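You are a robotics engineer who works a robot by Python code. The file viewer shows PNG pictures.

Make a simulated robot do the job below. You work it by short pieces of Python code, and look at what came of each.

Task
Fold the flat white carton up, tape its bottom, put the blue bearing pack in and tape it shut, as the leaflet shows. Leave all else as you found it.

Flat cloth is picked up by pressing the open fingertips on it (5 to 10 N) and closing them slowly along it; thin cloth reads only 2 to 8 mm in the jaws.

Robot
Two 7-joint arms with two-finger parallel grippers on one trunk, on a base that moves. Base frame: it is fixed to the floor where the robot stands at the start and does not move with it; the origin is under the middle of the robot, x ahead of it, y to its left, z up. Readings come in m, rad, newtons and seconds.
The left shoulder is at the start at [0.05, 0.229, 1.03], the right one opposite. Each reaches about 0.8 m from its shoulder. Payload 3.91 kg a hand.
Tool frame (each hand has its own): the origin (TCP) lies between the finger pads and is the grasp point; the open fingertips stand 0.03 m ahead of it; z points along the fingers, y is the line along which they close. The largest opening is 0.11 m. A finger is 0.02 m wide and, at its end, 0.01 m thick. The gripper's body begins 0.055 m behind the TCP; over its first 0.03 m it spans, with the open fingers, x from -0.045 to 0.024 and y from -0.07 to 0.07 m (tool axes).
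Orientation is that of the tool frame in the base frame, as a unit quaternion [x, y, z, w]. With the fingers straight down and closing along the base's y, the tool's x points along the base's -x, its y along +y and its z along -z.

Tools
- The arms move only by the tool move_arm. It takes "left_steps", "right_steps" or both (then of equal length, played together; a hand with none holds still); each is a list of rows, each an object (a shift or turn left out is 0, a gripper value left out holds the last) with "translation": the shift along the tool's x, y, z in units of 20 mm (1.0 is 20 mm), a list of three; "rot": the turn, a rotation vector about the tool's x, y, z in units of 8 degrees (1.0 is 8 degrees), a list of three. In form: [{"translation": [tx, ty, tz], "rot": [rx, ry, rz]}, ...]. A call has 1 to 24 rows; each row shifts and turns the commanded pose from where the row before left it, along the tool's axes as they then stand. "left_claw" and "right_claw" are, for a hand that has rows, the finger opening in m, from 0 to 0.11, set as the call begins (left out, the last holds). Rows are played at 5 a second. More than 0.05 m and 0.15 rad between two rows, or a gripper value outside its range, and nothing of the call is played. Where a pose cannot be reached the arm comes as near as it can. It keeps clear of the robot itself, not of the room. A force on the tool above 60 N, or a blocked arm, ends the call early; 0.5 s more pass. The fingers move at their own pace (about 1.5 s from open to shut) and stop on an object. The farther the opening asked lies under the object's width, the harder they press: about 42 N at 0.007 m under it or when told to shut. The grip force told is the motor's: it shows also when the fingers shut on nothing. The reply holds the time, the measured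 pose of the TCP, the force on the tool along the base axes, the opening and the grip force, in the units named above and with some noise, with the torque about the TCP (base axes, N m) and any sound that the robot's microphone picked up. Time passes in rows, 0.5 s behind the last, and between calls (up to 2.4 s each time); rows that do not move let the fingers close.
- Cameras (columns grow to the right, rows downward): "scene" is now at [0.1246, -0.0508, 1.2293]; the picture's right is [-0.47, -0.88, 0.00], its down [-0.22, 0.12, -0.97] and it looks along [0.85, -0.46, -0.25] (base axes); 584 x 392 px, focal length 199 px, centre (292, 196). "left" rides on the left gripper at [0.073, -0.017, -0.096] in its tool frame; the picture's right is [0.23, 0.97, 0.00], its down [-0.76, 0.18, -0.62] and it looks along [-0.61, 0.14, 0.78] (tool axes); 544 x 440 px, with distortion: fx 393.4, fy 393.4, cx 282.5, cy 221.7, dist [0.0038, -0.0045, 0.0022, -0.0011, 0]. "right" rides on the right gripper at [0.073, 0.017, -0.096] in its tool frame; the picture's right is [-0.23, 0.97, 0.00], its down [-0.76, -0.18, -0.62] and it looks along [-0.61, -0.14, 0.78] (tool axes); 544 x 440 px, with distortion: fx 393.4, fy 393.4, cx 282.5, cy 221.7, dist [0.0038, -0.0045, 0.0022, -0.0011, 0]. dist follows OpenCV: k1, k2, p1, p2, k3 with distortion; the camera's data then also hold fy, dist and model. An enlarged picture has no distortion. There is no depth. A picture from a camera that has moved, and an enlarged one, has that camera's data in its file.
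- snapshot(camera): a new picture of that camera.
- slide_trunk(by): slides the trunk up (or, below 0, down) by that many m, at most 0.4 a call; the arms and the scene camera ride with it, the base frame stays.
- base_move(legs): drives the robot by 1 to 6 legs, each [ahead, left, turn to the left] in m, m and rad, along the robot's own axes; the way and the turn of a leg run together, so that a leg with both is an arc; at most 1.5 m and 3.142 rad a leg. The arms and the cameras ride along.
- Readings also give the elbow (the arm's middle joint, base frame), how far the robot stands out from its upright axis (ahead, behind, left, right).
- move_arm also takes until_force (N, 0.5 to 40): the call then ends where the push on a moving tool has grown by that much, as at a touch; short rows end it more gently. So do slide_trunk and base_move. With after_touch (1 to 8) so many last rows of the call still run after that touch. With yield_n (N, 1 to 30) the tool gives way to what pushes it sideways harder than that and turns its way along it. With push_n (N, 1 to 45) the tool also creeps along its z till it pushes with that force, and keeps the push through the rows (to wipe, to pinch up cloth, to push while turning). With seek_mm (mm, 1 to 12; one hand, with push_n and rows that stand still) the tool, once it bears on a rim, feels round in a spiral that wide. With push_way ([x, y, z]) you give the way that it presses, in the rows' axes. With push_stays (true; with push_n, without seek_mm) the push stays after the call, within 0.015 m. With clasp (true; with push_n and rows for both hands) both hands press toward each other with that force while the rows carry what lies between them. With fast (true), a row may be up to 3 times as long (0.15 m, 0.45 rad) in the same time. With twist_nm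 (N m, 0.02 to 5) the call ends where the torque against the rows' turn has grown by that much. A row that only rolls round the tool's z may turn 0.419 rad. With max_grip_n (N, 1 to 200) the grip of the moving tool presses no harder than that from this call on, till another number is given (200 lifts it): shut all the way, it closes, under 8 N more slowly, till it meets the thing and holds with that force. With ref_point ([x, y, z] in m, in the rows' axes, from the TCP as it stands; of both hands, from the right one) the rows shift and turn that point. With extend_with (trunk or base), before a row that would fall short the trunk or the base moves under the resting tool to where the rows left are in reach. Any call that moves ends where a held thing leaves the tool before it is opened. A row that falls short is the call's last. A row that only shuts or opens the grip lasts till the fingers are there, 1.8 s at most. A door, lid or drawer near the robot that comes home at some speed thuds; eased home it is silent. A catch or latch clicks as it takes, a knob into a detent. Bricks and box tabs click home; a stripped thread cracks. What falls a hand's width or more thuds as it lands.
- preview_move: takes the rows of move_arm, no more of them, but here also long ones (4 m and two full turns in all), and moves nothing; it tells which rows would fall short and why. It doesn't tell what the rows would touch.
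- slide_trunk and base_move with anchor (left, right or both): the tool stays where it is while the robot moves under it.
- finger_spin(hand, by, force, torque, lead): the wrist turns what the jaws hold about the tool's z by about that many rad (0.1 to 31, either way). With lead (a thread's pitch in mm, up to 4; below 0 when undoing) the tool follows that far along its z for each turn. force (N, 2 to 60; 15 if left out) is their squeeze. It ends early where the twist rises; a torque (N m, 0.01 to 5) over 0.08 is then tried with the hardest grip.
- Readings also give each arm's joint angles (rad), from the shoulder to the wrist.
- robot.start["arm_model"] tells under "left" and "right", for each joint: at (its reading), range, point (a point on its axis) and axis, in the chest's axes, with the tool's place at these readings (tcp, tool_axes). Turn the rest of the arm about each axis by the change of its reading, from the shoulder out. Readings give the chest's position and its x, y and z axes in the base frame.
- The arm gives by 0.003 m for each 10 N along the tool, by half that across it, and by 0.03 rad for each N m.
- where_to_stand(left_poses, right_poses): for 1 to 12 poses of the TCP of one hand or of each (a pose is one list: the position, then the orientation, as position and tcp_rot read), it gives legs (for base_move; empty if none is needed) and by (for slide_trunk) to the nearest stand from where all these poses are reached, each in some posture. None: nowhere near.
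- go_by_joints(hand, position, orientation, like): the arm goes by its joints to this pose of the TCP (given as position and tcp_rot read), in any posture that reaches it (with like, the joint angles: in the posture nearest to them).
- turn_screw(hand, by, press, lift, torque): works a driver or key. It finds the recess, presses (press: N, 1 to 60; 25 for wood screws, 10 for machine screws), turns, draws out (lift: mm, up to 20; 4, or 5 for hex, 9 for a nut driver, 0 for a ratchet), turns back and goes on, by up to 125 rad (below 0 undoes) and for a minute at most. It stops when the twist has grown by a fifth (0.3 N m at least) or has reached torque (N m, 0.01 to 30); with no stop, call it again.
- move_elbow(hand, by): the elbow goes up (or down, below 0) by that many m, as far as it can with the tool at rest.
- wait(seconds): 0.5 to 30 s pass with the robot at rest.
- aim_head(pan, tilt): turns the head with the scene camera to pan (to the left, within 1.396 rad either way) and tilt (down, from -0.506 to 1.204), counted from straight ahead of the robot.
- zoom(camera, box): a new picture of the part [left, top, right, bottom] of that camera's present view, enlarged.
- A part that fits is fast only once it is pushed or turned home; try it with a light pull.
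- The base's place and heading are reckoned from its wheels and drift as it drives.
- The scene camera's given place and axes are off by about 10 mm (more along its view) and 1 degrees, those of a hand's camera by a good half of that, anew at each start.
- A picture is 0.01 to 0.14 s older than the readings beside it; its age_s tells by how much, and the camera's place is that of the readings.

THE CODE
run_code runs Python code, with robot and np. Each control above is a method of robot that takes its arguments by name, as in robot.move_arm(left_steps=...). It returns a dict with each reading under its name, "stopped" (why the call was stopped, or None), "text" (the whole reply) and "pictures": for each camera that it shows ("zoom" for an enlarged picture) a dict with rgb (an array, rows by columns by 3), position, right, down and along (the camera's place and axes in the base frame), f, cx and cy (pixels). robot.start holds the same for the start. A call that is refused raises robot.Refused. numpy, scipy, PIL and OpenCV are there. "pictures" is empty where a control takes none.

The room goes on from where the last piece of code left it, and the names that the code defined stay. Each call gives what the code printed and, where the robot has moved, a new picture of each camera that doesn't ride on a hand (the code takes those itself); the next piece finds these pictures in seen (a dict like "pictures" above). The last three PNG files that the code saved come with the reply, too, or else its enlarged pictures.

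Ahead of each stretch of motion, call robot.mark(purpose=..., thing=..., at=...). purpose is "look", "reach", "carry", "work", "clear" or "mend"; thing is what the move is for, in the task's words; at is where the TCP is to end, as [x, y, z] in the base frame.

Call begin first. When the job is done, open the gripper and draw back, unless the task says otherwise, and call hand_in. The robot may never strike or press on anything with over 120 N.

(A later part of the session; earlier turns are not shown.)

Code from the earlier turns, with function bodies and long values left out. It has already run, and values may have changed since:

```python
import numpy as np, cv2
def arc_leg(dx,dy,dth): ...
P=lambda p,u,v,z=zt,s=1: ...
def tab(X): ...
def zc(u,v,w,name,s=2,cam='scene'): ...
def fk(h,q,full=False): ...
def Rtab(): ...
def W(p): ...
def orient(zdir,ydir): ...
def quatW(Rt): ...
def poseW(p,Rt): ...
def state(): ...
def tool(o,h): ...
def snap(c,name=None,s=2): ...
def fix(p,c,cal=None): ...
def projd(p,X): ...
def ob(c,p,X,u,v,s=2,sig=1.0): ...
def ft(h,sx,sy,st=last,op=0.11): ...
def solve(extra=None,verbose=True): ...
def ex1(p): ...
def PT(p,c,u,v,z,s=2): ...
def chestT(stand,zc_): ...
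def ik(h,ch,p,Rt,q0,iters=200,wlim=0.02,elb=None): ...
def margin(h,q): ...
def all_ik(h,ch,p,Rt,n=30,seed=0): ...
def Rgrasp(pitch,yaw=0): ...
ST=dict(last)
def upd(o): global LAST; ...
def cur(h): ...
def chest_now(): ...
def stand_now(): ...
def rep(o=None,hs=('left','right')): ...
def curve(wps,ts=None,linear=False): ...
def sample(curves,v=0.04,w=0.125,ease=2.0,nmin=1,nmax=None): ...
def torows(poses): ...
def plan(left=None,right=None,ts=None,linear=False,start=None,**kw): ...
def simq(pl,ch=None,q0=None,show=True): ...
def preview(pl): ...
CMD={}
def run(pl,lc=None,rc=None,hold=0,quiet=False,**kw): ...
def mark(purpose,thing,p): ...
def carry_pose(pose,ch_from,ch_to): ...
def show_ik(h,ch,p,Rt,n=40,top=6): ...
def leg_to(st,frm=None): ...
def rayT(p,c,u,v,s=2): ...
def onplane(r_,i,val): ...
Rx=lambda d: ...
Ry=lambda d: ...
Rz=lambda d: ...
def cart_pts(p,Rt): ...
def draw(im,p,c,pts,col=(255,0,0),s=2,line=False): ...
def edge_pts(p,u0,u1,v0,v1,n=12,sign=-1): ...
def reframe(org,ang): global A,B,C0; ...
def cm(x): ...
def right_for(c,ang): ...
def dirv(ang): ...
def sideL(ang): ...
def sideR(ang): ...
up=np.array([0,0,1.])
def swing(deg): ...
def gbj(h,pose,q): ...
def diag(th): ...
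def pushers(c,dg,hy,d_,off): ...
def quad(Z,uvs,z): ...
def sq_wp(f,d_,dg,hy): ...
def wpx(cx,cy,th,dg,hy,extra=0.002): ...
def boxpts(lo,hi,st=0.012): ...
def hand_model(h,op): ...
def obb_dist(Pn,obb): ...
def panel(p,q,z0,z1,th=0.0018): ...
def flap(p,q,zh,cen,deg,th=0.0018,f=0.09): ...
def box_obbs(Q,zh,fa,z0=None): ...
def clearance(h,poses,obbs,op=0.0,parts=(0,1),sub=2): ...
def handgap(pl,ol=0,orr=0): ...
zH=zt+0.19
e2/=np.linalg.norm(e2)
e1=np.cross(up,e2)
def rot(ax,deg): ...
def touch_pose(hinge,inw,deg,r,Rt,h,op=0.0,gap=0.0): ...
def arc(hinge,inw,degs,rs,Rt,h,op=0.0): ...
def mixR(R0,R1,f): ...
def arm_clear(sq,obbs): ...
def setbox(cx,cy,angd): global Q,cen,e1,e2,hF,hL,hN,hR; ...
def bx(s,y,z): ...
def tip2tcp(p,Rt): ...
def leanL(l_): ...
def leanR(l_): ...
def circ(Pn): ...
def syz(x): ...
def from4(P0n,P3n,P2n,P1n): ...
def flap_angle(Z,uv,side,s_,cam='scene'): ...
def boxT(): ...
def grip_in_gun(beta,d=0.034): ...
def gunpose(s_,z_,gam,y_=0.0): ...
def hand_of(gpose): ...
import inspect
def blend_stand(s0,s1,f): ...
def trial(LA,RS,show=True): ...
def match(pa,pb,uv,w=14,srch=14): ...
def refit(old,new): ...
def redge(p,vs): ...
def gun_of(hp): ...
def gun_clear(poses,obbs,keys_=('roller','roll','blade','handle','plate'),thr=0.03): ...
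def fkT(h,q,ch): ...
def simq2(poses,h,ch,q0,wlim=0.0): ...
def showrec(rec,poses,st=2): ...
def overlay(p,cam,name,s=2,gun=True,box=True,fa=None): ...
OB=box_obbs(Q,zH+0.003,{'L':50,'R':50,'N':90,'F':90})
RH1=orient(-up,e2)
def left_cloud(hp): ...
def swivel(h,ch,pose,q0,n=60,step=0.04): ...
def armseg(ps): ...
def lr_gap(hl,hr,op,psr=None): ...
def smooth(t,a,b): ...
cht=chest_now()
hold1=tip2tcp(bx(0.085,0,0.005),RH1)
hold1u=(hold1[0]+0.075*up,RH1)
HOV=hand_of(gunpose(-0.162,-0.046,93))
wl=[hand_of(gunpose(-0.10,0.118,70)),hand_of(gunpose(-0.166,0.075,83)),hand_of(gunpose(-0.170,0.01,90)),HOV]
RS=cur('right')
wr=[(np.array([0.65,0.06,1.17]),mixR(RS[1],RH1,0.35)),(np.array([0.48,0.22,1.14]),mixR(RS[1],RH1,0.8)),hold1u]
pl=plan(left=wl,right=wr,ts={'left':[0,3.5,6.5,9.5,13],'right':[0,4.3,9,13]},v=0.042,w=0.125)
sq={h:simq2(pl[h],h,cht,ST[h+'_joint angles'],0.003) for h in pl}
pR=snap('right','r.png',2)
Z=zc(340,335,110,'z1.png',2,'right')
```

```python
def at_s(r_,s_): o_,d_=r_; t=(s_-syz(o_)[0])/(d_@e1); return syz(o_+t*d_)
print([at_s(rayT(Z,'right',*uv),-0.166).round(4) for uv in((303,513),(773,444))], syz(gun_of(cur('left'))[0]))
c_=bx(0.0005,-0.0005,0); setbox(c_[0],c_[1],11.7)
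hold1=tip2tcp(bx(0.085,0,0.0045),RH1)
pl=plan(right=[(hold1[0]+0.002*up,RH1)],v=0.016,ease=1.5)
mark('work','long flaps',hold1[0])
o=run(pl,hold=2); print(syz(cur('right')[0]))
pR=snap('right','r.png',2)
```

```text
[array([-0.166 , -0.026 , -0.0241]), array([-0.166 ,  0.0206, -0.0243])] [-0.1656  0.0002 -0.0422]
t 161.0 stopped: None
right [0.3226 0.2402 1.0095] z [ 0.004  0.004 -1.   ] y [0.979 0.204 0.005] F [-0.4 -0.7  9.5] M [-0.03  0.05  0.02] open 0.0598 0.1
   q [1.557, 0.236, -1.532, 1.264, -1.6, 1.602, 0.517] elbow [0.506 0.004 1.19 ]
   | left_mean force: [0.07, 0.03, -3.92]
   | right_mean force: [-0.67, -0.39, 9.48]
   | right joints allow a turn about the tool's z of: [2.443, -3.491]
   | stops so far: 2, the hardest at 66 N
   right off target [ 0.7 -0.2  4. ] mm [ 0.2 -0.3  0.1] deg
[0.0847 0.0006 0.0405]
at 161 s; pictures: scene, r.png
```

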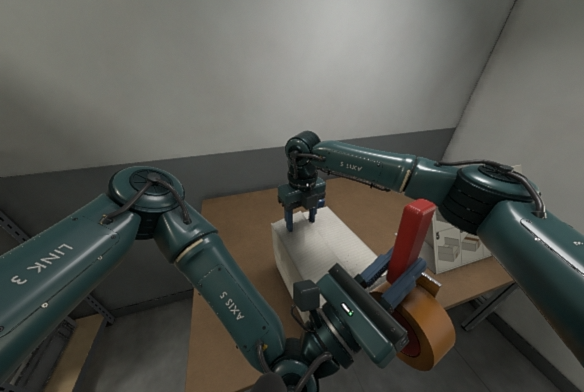

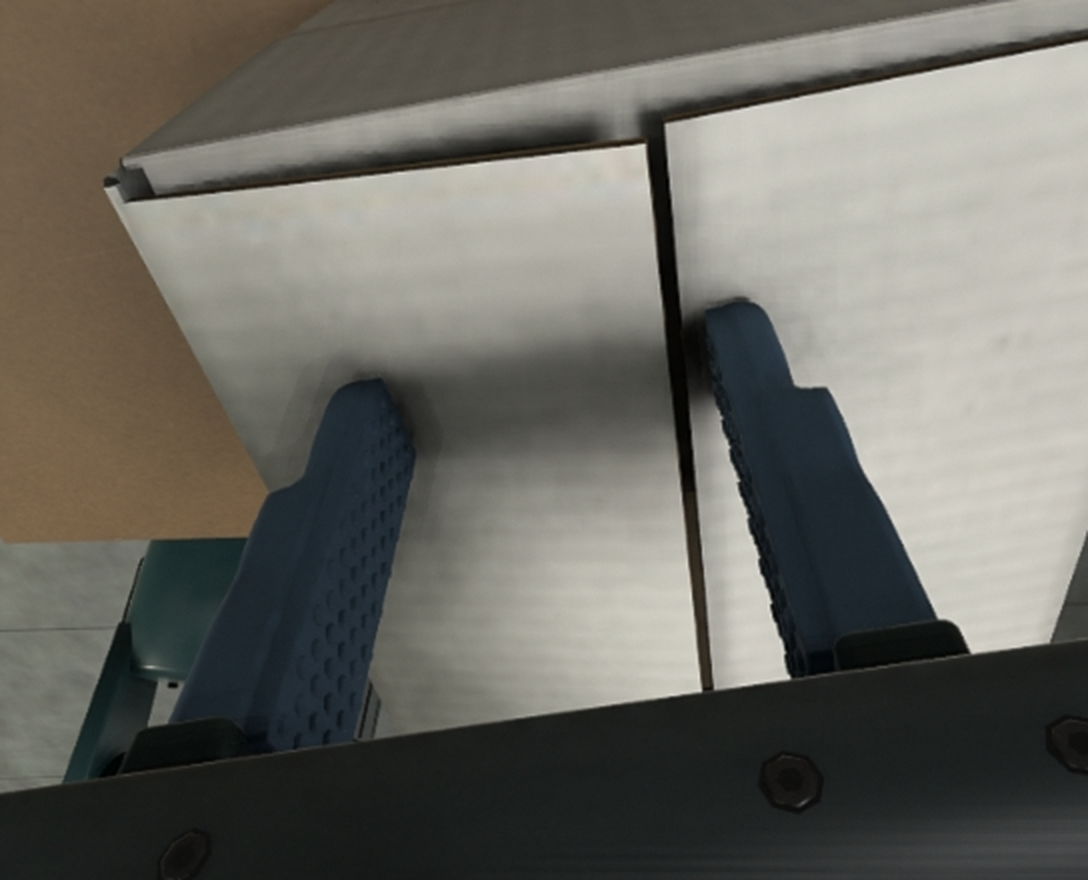

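```python
Z=zc(345,260,160,'z1.png',2); overlay(Z,'scene','z1.png',gun=False)
overlay(pR,'right','r.png',gun=False)
for nm,uv,z in (('FL',(116,172),zH+0.002),('Ledge',(266,490),zH+0.003),('Redge',(1052,640),zH+0.003),('Fedge',(400,105),zH+0.001),('Fedge2',(900,18),zH+0.001),('seamF',(656,130),zH+0.012),('seamM',(707,688),zH+0.012)):
    X=PT(pR,'right',*uv,z); print(nm,syz(X).round(4))
```

```text
FL [ 0.1381 -0.059   0.002 ]
Ledge [ 0.0672 -0.0668  0.003 ]
Redge [-0.0325  0.1125  0.003 ]
Fedge [ 0.1368 -0.0091  0.001 ]
Fedge2 [0.1309 0.0699 0.001 ]
seamF [0.1267 0.0302 0.012 ]
seamM [-0.0181  0.0199  0.012 ]
at 161 s; pictures: z1.png, r.png
```

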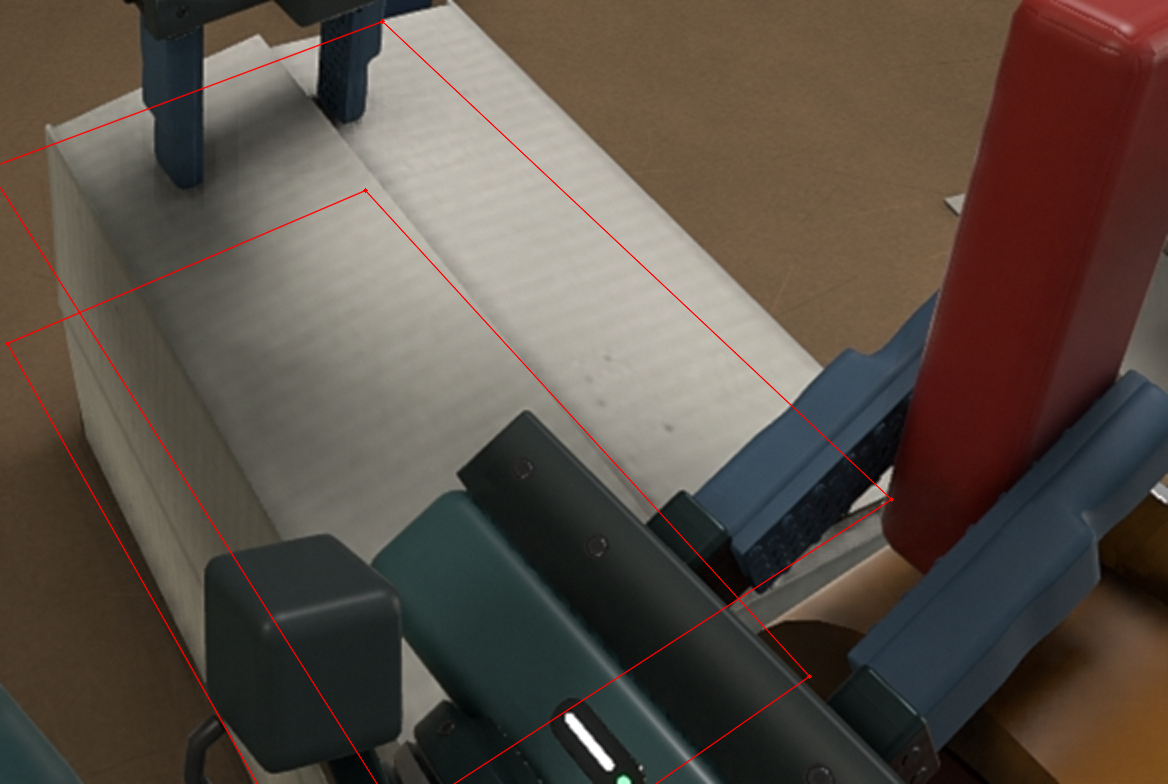

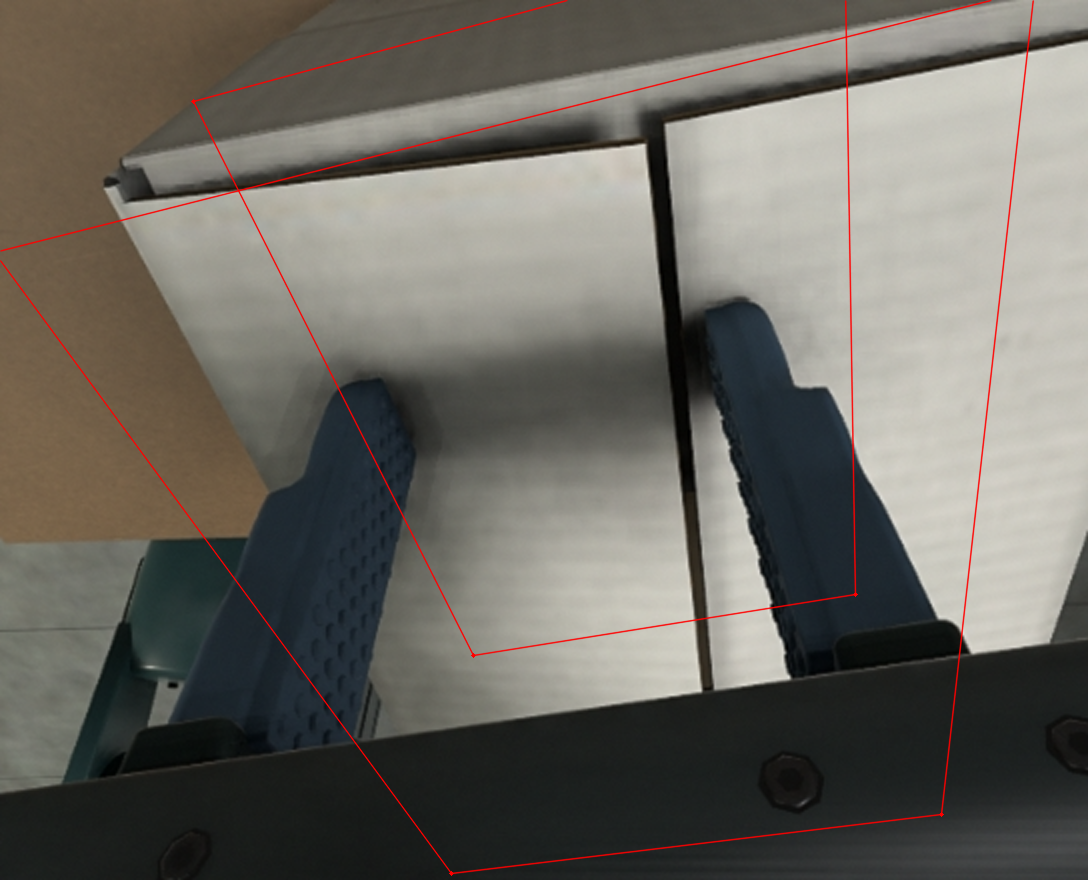

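```python
c0=CMD['right']; pl=plan(right=[(c0[0]-0.0095*up,c0[1])],start={'right':c0},v=0.004,ease=1)
mark('work','long flaps',c0[0]-0.0095*up)
o=run(pl,hold=2,until_force=18); print(syz(cur('right')[0]))
pR=snap('right','r.png',2); Z=zc(345,260,160,'z1.png',2)
```

```text
t 162.4 stopped: None
right [0.3237 0.2411 1.0033] z [ 0.001  0.006 -1.   ] y [0.979 0.204 0.002] F [-0.3 -0.6 14.5] M [-0.11  0.19  0.05] open 0.0597 0.0
   q [1.545, 0.237, -1.536, 1.264, -1.607, 1.588, 0.513] elbow [0.507 0.003 1.185]
   | left_mean force: [-0.14, 0.04, -4.2]
   | right_mean force: [-0.95, -0.18, 14.86]
   | right joints allow a turn about the tool's z of: [2.443, -3.491]
   | stops so far: 2, the hardest at 66 N
   right off target [1.8 0.7 7.3] mm [ 0.3 -0.   0.1] deg
[0.0853 0.0019 0.0343]
at 162 s; pictures: scene, r.png, z1.png
```

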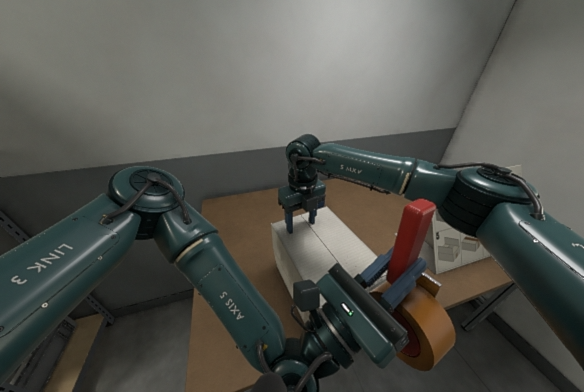

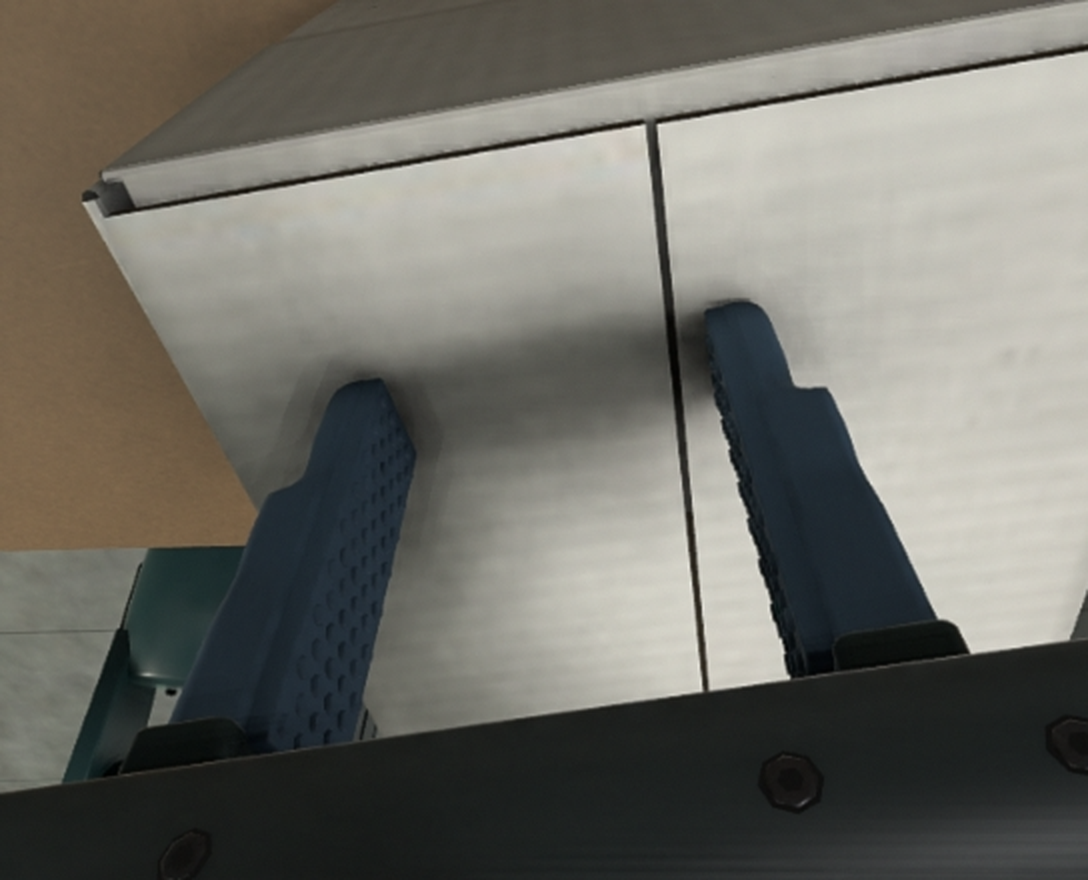

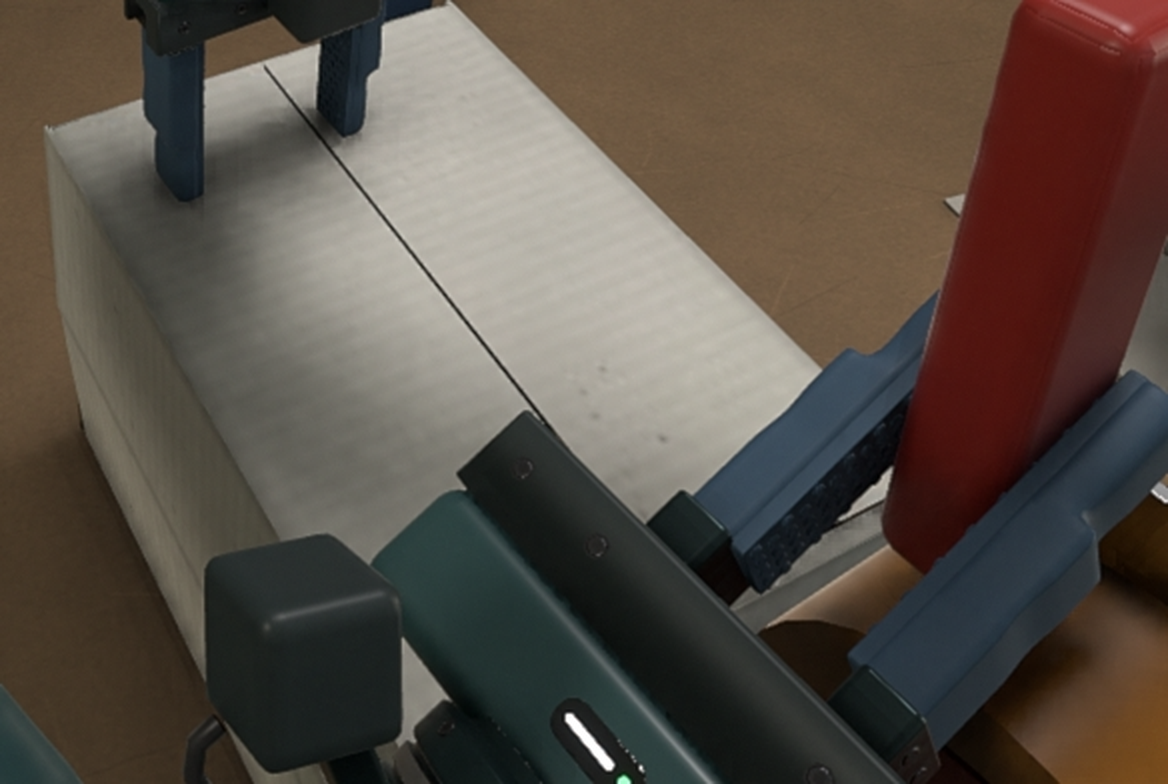

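```python
zs=0.9733
S=[PT(pR,'right',651,123,zs),PT(pR,'right',706,688,zs),PT(Z,'scene',265,67,zs),PT(Z,'scene',543,418,zs)]
print([syz(x).round(4) for x in S])
for a,b in((S[1],S[0]),(S[3],S[2])): print(np.degrees(np.arctan2(*(b-a)[[1,0]])))
F=[PT(pR,'right',*uv,zH+0.001) for uv in((200,156),(1000,12))]; print([syz(x).round(4) for x in F],np.degrees(np.arctan2(*(F[1]-F[0])[[1,0]])))
print('right edge',[syz(PT(Z,'scene',*uv,zs)).round(4) for uv in((452,3),(820,367))],'left',[syz(PT(Z,'scene',*uv,zs-0.001)).round(4) for uv in((50,129),)])
```

```text
[array([0.1273, 0.0274, 0.0043]), array([-0.0188,  0.0176,  0.0043]), array([0.1249, 0.0282, 0.0043]), array([-0.0593,  0.0156,  0.0043])]
97.8628586657637
97.793799867528
[array([ 0.1379, -0.0434,  0.001 ]), array([0.13  , 0.0791, 0.001 ])] 7.988057821411176
right edge [array([0.1217, 0.1202, 0.0043]), array([-0.088 ,  0.1061,  0.0043])] left [array([ 0.135 , -0.0624,  0.0033])]
at 162 s; pictures: none, as the robot has not moved
```

```python
c_=bx(0.0015,0.0193,0); setbox(c_[0],c_[1],7.85); zTop=0.9733
YO=0.003
def GP(s_,z_,g_): return hand_of(gunpose(s_,z_,g_,YO))
def gstate():
    g,Rg=gun_of(cur('left')); x=syz(g); F=Rtab().T@np.array(ST.get('left_mean force') if 'mean force' in ST['text'] else ST['left_ft_force'])+[0,0,4.15]
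    Fr=Rtab().T@np.array(ST.get('right_mean force') if 'mean force' in ST['text'] else ST['right_ft_force'])
    print('roller s,y,z',np.round([x[0],x[1],x[2]+zH-zTop],4),'gam',np.degrees(np.arctan2(Rg[2,1],Rg[:,1]@e1)).round(1),'F s,y,z',np.round([F@e1,F@e2,F[2]],1),'open',ST['left_opening'],'| right',syz(cur('right')[0]).round(4),np.round([Fr@e1,Fr@e2,Fr[2]],1))
c0=CMD['right']
pl=plan(left=[GP(-0.153,-0.048,95)],right=[(c0[0]-0.0035*up,c0[1])],start={'right':c0},v=0.012,ease=1)
mark('work','tape on the bottom',GP(-0.1435,-0.048,95)[0])
o=run(pl); gstate()
pl=plan(left=[GP(-0.134,-0.048,95)],start={'left':CMD['left']},v=0.003,ease=1)
o=run(pl,until_force=4); gstate()
```

```text
t 164.0 stopped: None
left [ 0.378  -0.006   1.1157] z [0.891 0.156 0.426] y [ 0.138 -0.988  0.073] F [ 0.6  0.3 -3.6] M [ 0.1   0.06 -0.02] open 0.0219 42.4
   q [1.611, -0.012, -2.185, 2.094, -0.929, -1.431, -0.787] elbow [0.041 0.15  1.196]
right [0.3222 0.2405 1.003 ] z [-0.001  0.006 -1.   ] y [ 0.979  0.204 -0.   ] F [ 1.1 -0.9 20.9] M [-0.12  0.23  0.01] open 0.0597 0.0
   q [1.543, 0.236, -1.534, 1.264, -1.607, 1.587, 0.515] elbow [0.507 0.003 1.185]
   | left joints allow a turn about the tool's z of: [2.094, -5.76]
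   | right joints allow a turn about the tool's z of: [2.443, -3.491]
   | stops so far: 2, the hardest at 66 N
   left off target [ 1.2  2.5 -0.2] mm [ 0.1 -0.1  0.1] deg
   right off target [ 0.3  0.1 10.5] mm [0.4 0.1 0.1] deg
roller s,y,z [-0.1505  0.0049 -0.0481] gam 95.1 F s,y,z [0.2 0.6 0.6] open 0.0219 | right [ 0.082  -0.0245  0.034 ] [-1.1  1.  20.9]
t 165.9 stopped: stopped in row 7 (left hand): the force on the tool changed by as much as was asked; the commanded pose now lies on the row's line, as far along as the tool got
left [0.3762 0.0048 1.1166] z [0.892 0.16  0.423] y [ 0.134 -0.987  0.091] F [-0.6 -0.8 -4.1] M [-0.19  0.03  0.  ] open 0.0219 42.4
   q [1.614, 0.016, -2.182, 2.087, -0.939, -1.405, -0.75] elbow [0.03  0.158 1.196]
   | left joints allow a turn about the tool's z of: [2.094, -6.109]
   | heard: rip
   | stops so far: 2, the hardest at 66 N
   | stopped in row 7 (left hand): the force on the tool changed by as much as was asked; the commanded pose now lies on the row's line, as far along as the tool got
   left off target [ 2.  -5.5  0.7] mm [-0.9 -0.1 -0.1] deg
roller s,y,z [-0.1429  0.0042 -0.0475] gam 94.1 F s,y,z [-0.7 -0.7  0.1] open 0.0219 | right [ 0.0828 -0.0235  0.0366] [-0.3 -1.4  8.1]
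at 166 s; pictures: scene
```

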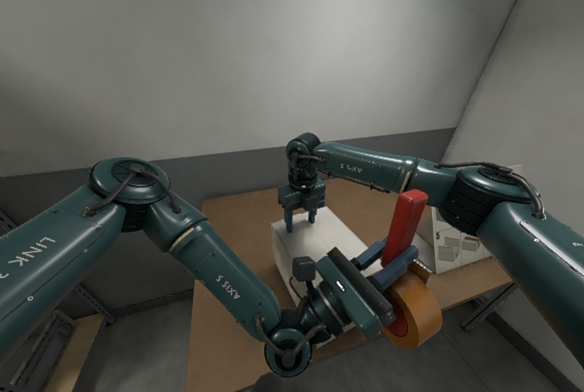

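```python
print(o['text'])
Z=zc(380,300,170,'z1.png',2); pR=snap('right','r.png',2); pLx=snap('left','l.png',2)
```

```text
time: 165.9
left_position: [0.7706, -0.1839, 1.1166]
left_tcp_rot: [0.486, -0.229, 0.723, 0.434]
left_ft_force: [-1.0, 0.2, -4.1]
left_torque: [-0.05, 0.19, 0.0]
left_opening: 0.0219
left_grip_force: 42.4
left_joint angles: [1.614, 0.016, -2.182, 2.087, -0.939, -1.405, -0.75]
left_elbow: [0.7721, 0.1951, 1.1957]
right_position: [0.9661, -0.0405, 1.0056]
right_tcp_rot: [0.952, 0.305, 0.003, -0.002]
right_ft_force: [-1.0, 1.0, 8.1]
right_torque: [0.03, 0.12, 0.02]
right_opening: 0.06
right_grip_force: 0.1
right_joint angles: [1.548, 0.237, -1.531, 1.265, -1.604, 1.588, 0.513]
right_elbow: [0.8213, -0.306, 1.1893]
left joints allow a turn about the tool's z of: [2.094, -6.109]
trunk travel left (down, up): [-0.414, 0.089]
robot x, y, heading: [0.439, -0.0613, 0.108]
stands out: [0.625, 0.295, 0.295, 0.345]
chest position: [0.4356, -0.0619, 1.1936]
chest axes: [[0.9943, 0.1066, 0.0007], [-0.1066, 0.9943, 0.0], [-0.0007, -0.0001, 1.0]]
head pan, tilt: [-0.002, 0.62]
heard: rip
stops so far: 2, the hardest at 66 N
stopped in row 7 (left hand): the force on the tool changed by as much as was asked; the commanded pose now lies on the row's line, as far along as the tool got
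at 166 s; pictures: z1.png, r.png, l.png
```

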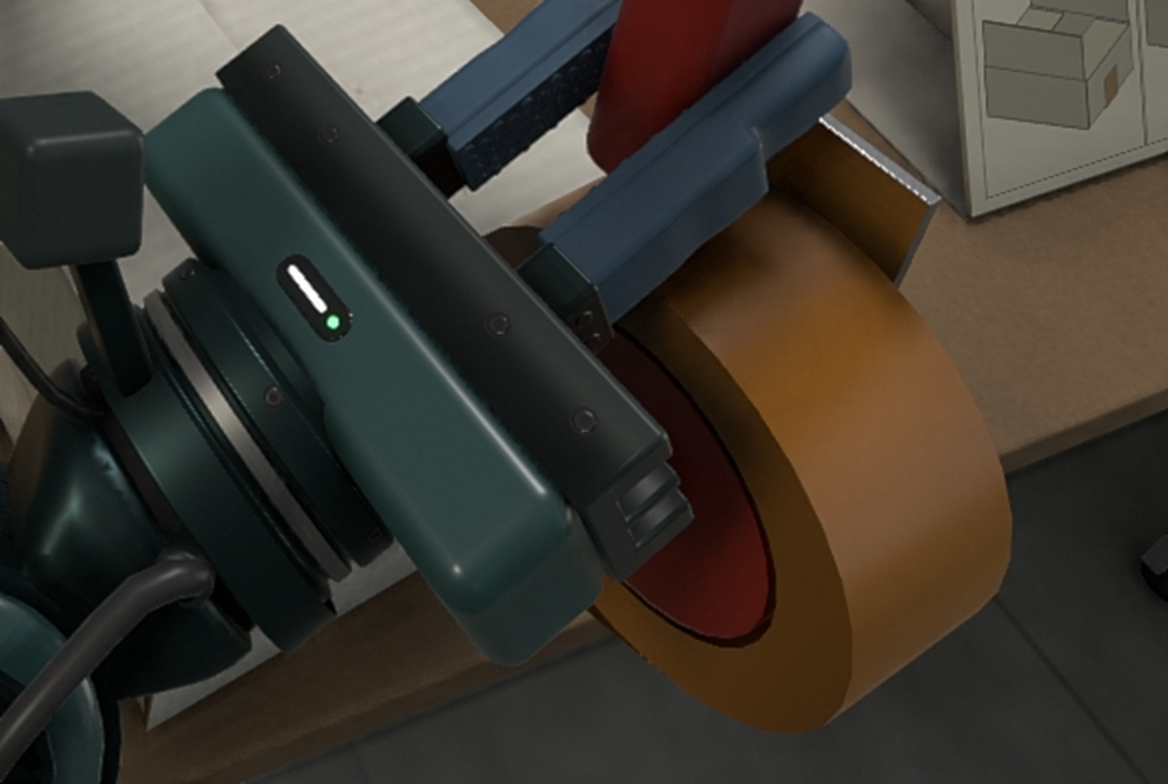

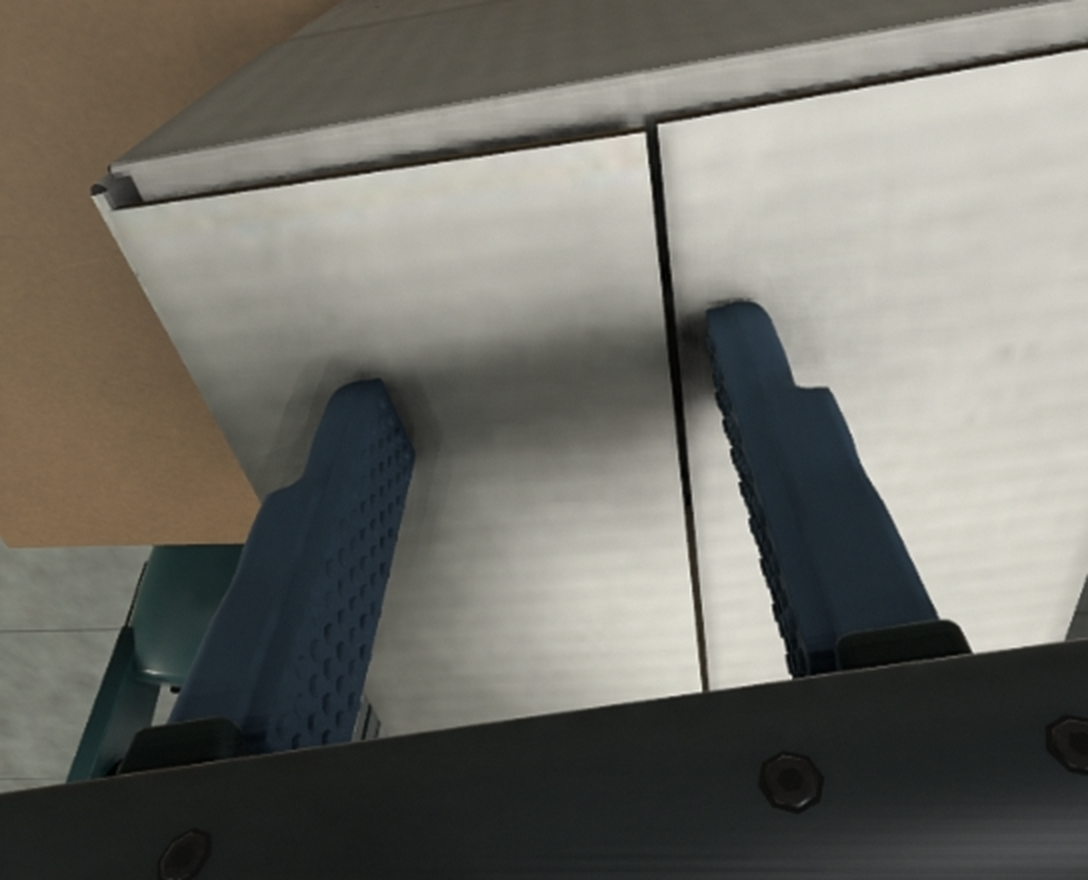

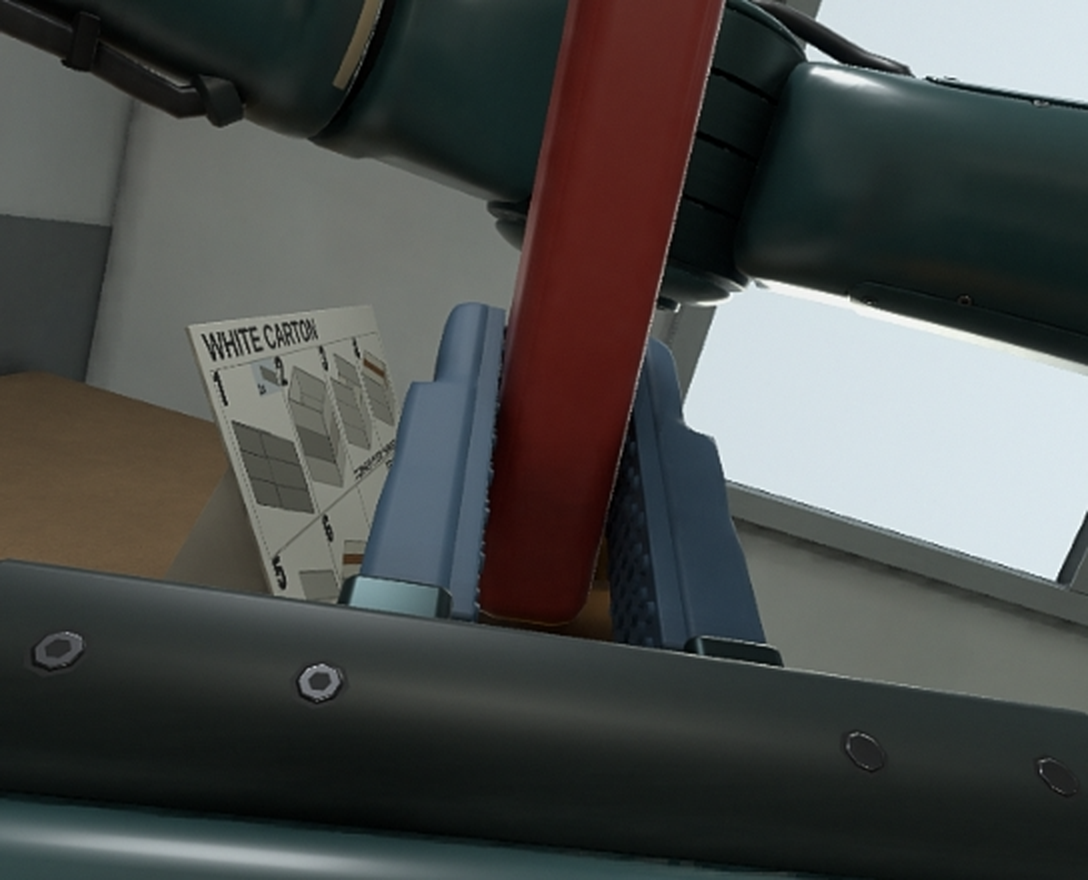

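```python
CMD['left']=GP(-0.1396,-0.048,95); cr=cur('right'); CMD['right']=(cr[0]-0.004*up,cr[1])
r1=(CMD['right'][0]-0.0095*up,CMD['right'][1])
pl=plan(left=[GP(-0.139,-0.048,95),GP(-0.137,-0.047,95),GP(-0.137,-0.01,95)],right=[r1,r1,r1],ts=[0,2,3,8],start=CMD,v=0.008,ease=1,linear=True)
mark('work','tape on the bottom',GP(-0.137,-0.01,95)[0])
o=run(pl); gstate()
Z=zc(380,300,170,'z1.png',2)
```

```text
t 167.7 stopped: None
left [0.3759 0.0045 1.1544] z [0.89  0.16  0.426] y [ 0.134 -0.987  0.092] F [ 0.4 -3.5 -4.2] M [-0.56 -0.06 -0.04] open 0.0219 42.3
   q [1.695, 0.049, -2.107, 2.152, -0.852, -1.374, -0.77] elbow [0.02  0.159 1.221]
right [0.3215 0.2411 1.0048] z [-0.005  0.011 -1.   ] y [ 0.979  0.206 -0.003] F [-0.1 -1.4 20.3] M [-0.18  0.02  0.04] open 0.0598 0.1
   q [1.545, 0.236, -1.534, 1.262, -1.609, 1.583, 0.513] elbow [0.503 0.003 1.188]
   | left joints allow a turn about the tool's z of: [2.094, -5.934]
   | right joints allow a turn about the tool's z of: [2.443, -3.491]
   | heard: rip
   | stops so far: 2, the hardest at 66 N
   left off target [ 1.4 -2.9  0.5] mm [-1.  -0.3 -0.2] deg
   right off target [-1.6 -0.3 12.7] mm [ 0.2  0.1 -0. ] deg
roller s,y,z [-0.1434  0.0046 -0.0097] gam 94.0 F s,y,z [-3.5 -0.  -0. ] open 0.0219 | right [ 0.0828 -0.0251  0.0358] [-1.4 -0.3 20.3]
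at 168 s; pictures: scene, z1.png
```

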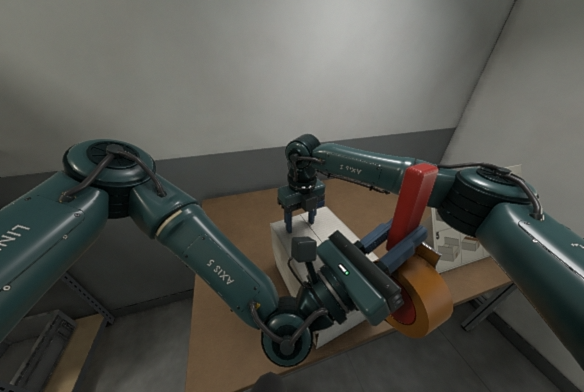

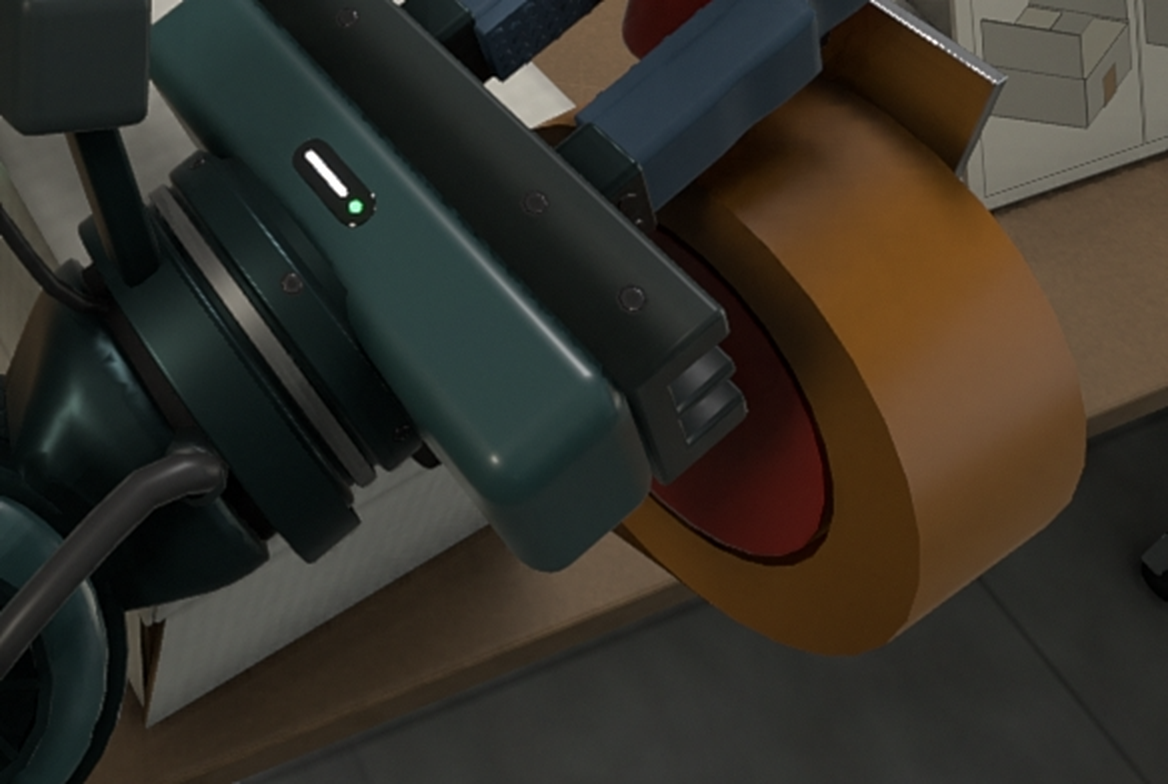

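```python
pR=snap('right','r.png',2); overlay(pR,'right','r.png',gun=False)
Z=zc(320,255,130,'z1.png',2); overlay(Z,'scene','z1.png',gun=False)
```

```text
at 168 s; pictures: r.png, z1.png
```

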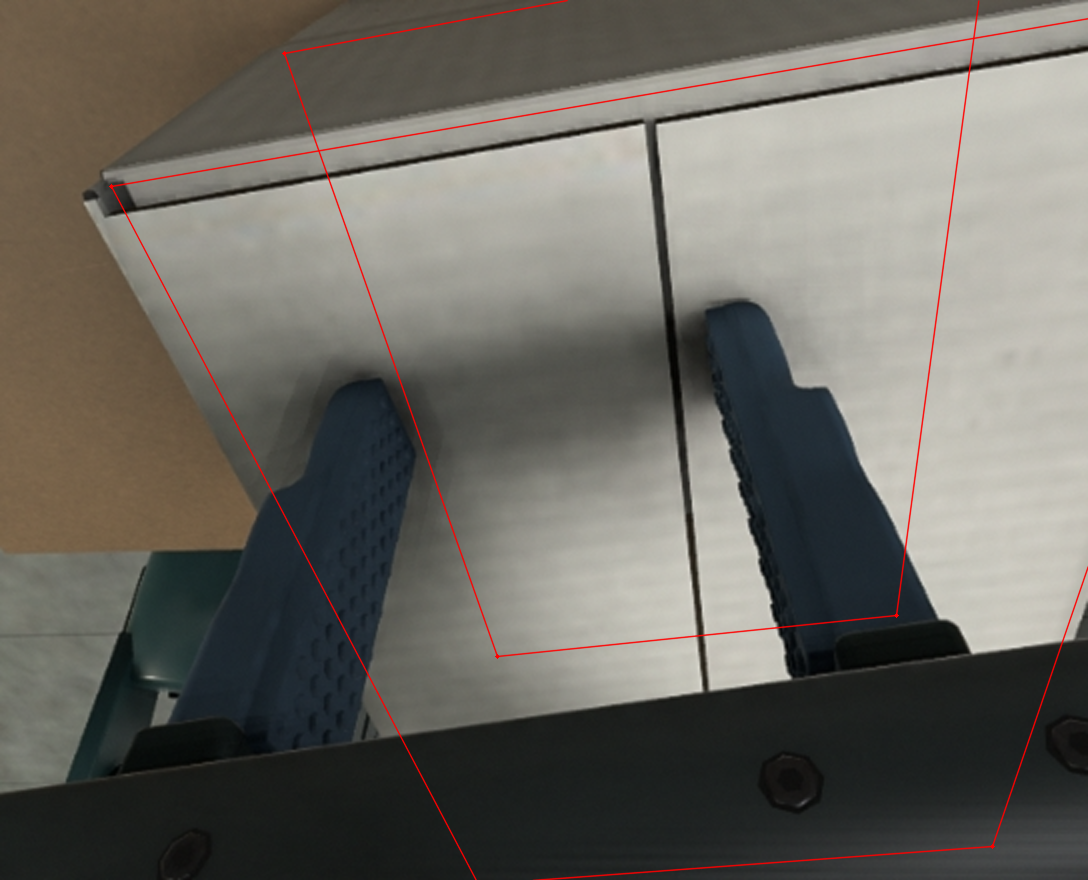

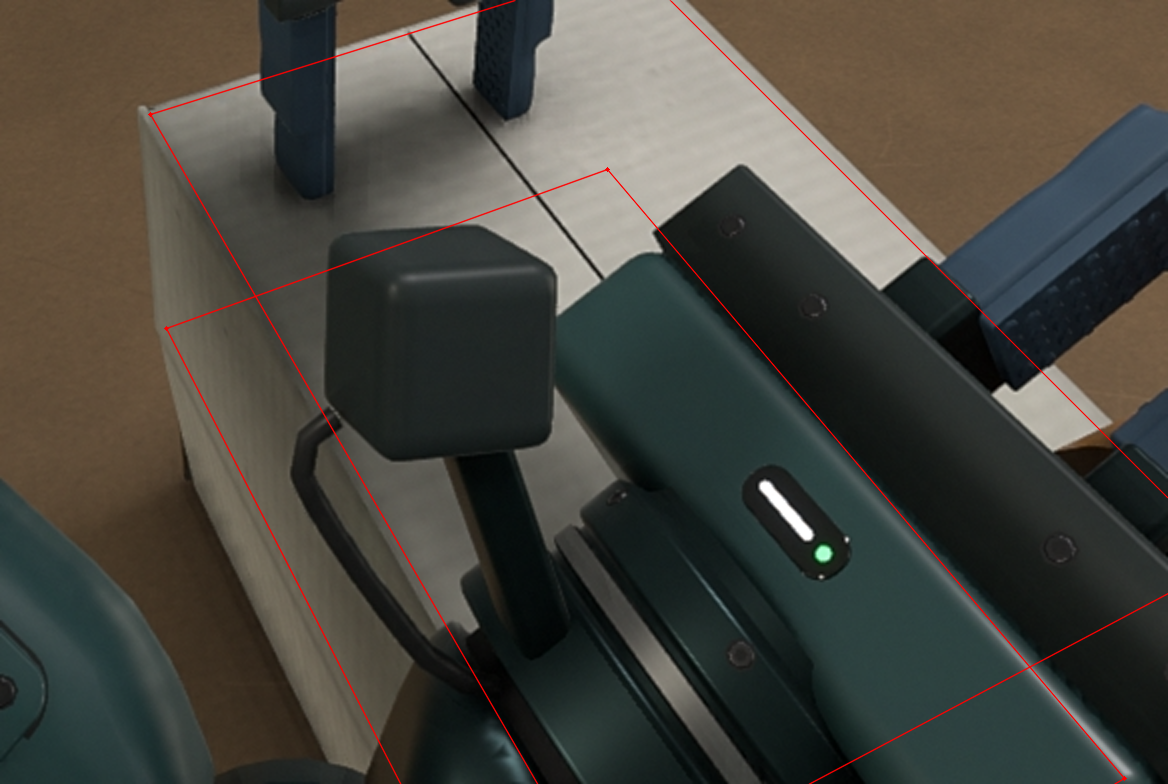

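```python
pl=plan(left=[GP(-0.136,0.0,95),GP(-0.132,0.006,95),GP(-0.125,0.009,95),GP(-0.112,0.0095,94)],ts=[0,1.3,2.4,3.5,5.2],start=CMD,v=0.006,ease=1)
print(len(pl['left']))
mark('work','tape on the bottom',GP(-0.112,0.0095,94)[0])
o=run(pl); gstate()
Z=zc(360,290,150,'z1.png',2)
```

```text
9
t 169.6 stopped: None
left [0.3706 0.0308 1.1786] z [0.886 0.175 0.43 ] y [ 0.124 -0.982  0.143] F [ 1.  -7.5  5. ] M [-1.52 -0.15 -0.03] open 0.0223 42.3
   q [1.754, 0.134, -2.066, 2.159, -0.826, -1.297, -0.668] elbow [-0.004  0.165  1.238]
   | left joints allow a turn about the tool's z of: [2.269, -6.109]
   | heard: rip
   | stops so far: 2, the hardest at 66 N
   left off target [-0.1 -4.6  4.9] mm [-2.8 -1.  -0.6] deg
roller s,y,z [-0.1264  0.0045  0.014 ] gam 91.1 F s,y,z [-7.6 -0.1  9.2] open 0.0223 | right [ 0.0827 -0.0254  0.0358] [ 1.  -0.9 19.4]
at 170 s; pictures: scene, z1.png
```

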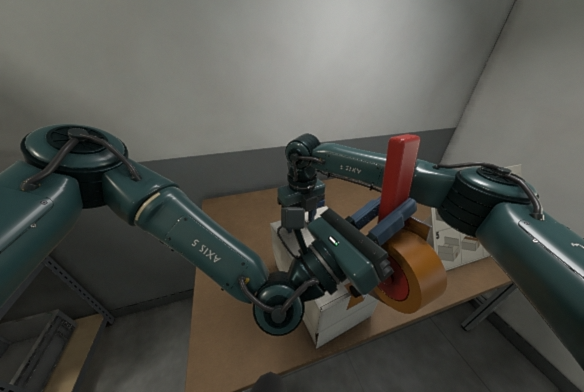

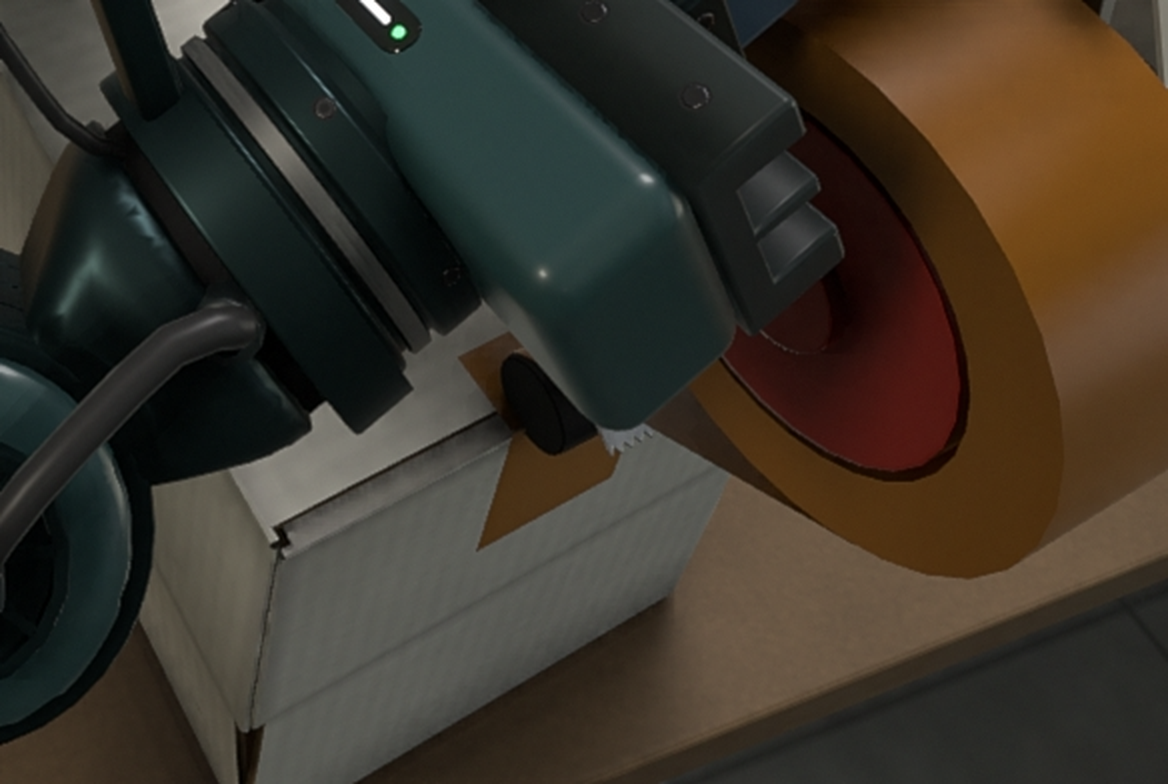

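```python
def armnow(h):
    t,Rq,ps,ax=fk(h,np.array(ST[h+'_joint angles']),True); ch=chest_now(); return ch[0]+ps@ch[1].T
print([(s_,lr_gap(GP(s_,0.014,94),cur('right'),0.06,armnow('right'))) for s_ in(-0.11,-0.09,-0.07,-0.05,-0.03)])
pl=plan(left=[GP(-0.114,0.0155,94),GP(-0.105,0.0145,94),GP(-0.09,0.013,94)],ts=[0,2,3.3,5.5],start=CMD,v=0.006,ease=1)
mark('work','tape on the bottom',GP(-0.09,0.013,94)[0])
o=run(pl,hold=2); gstate()
Z=zc(360,290,150,'z1.png',2)
```

```text
[(-0.11, (0.105, 0.007)), (-0.09, (0.085, -0.002)), (-0.07, (0.065, -0.008)), (-0.05, (0.045, -0.018)), (-0.03, (0.026, -0.026))]
t 171.5 stopped: None
left [0.3697 0.0556 1.1811] z [0.888 0.16  0.43 ] y [ 0.134 -0.987  0.091] F [ 0.3 -1.6  3. ] M [0.04 0.02 0.01] open 0.0219 42.1
   q [1.778, 0.187, -2.089, 2.117, -0.876, -1.23, -0.628] elbow [-0.02   0.164  1.244]
   | left_mean force: [-0.61, -0.15, 2.77]
   | right_mean force: [-1.08, 0.25, 19.62]
   | left joints allow a turn about the tool's z of: [2.618, -6.283]
   | heard: rip
   | stops so far: 2, the hardest at 66 N
   left off target [ 2.  -1.7  3.9] mm [ 0.1 -0.4 -0.1] deg
roller s,y,z [-0.0918  0.0063  0.017 ] gam 94.0 F s,y,z [-0.6 -0.2  6.9] open 0.0219 | right [ 0.0828 -0.0254  0.0358] [-0.8 -0.8 19.6]
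at 172 s; pictures: scene, z1.png
```

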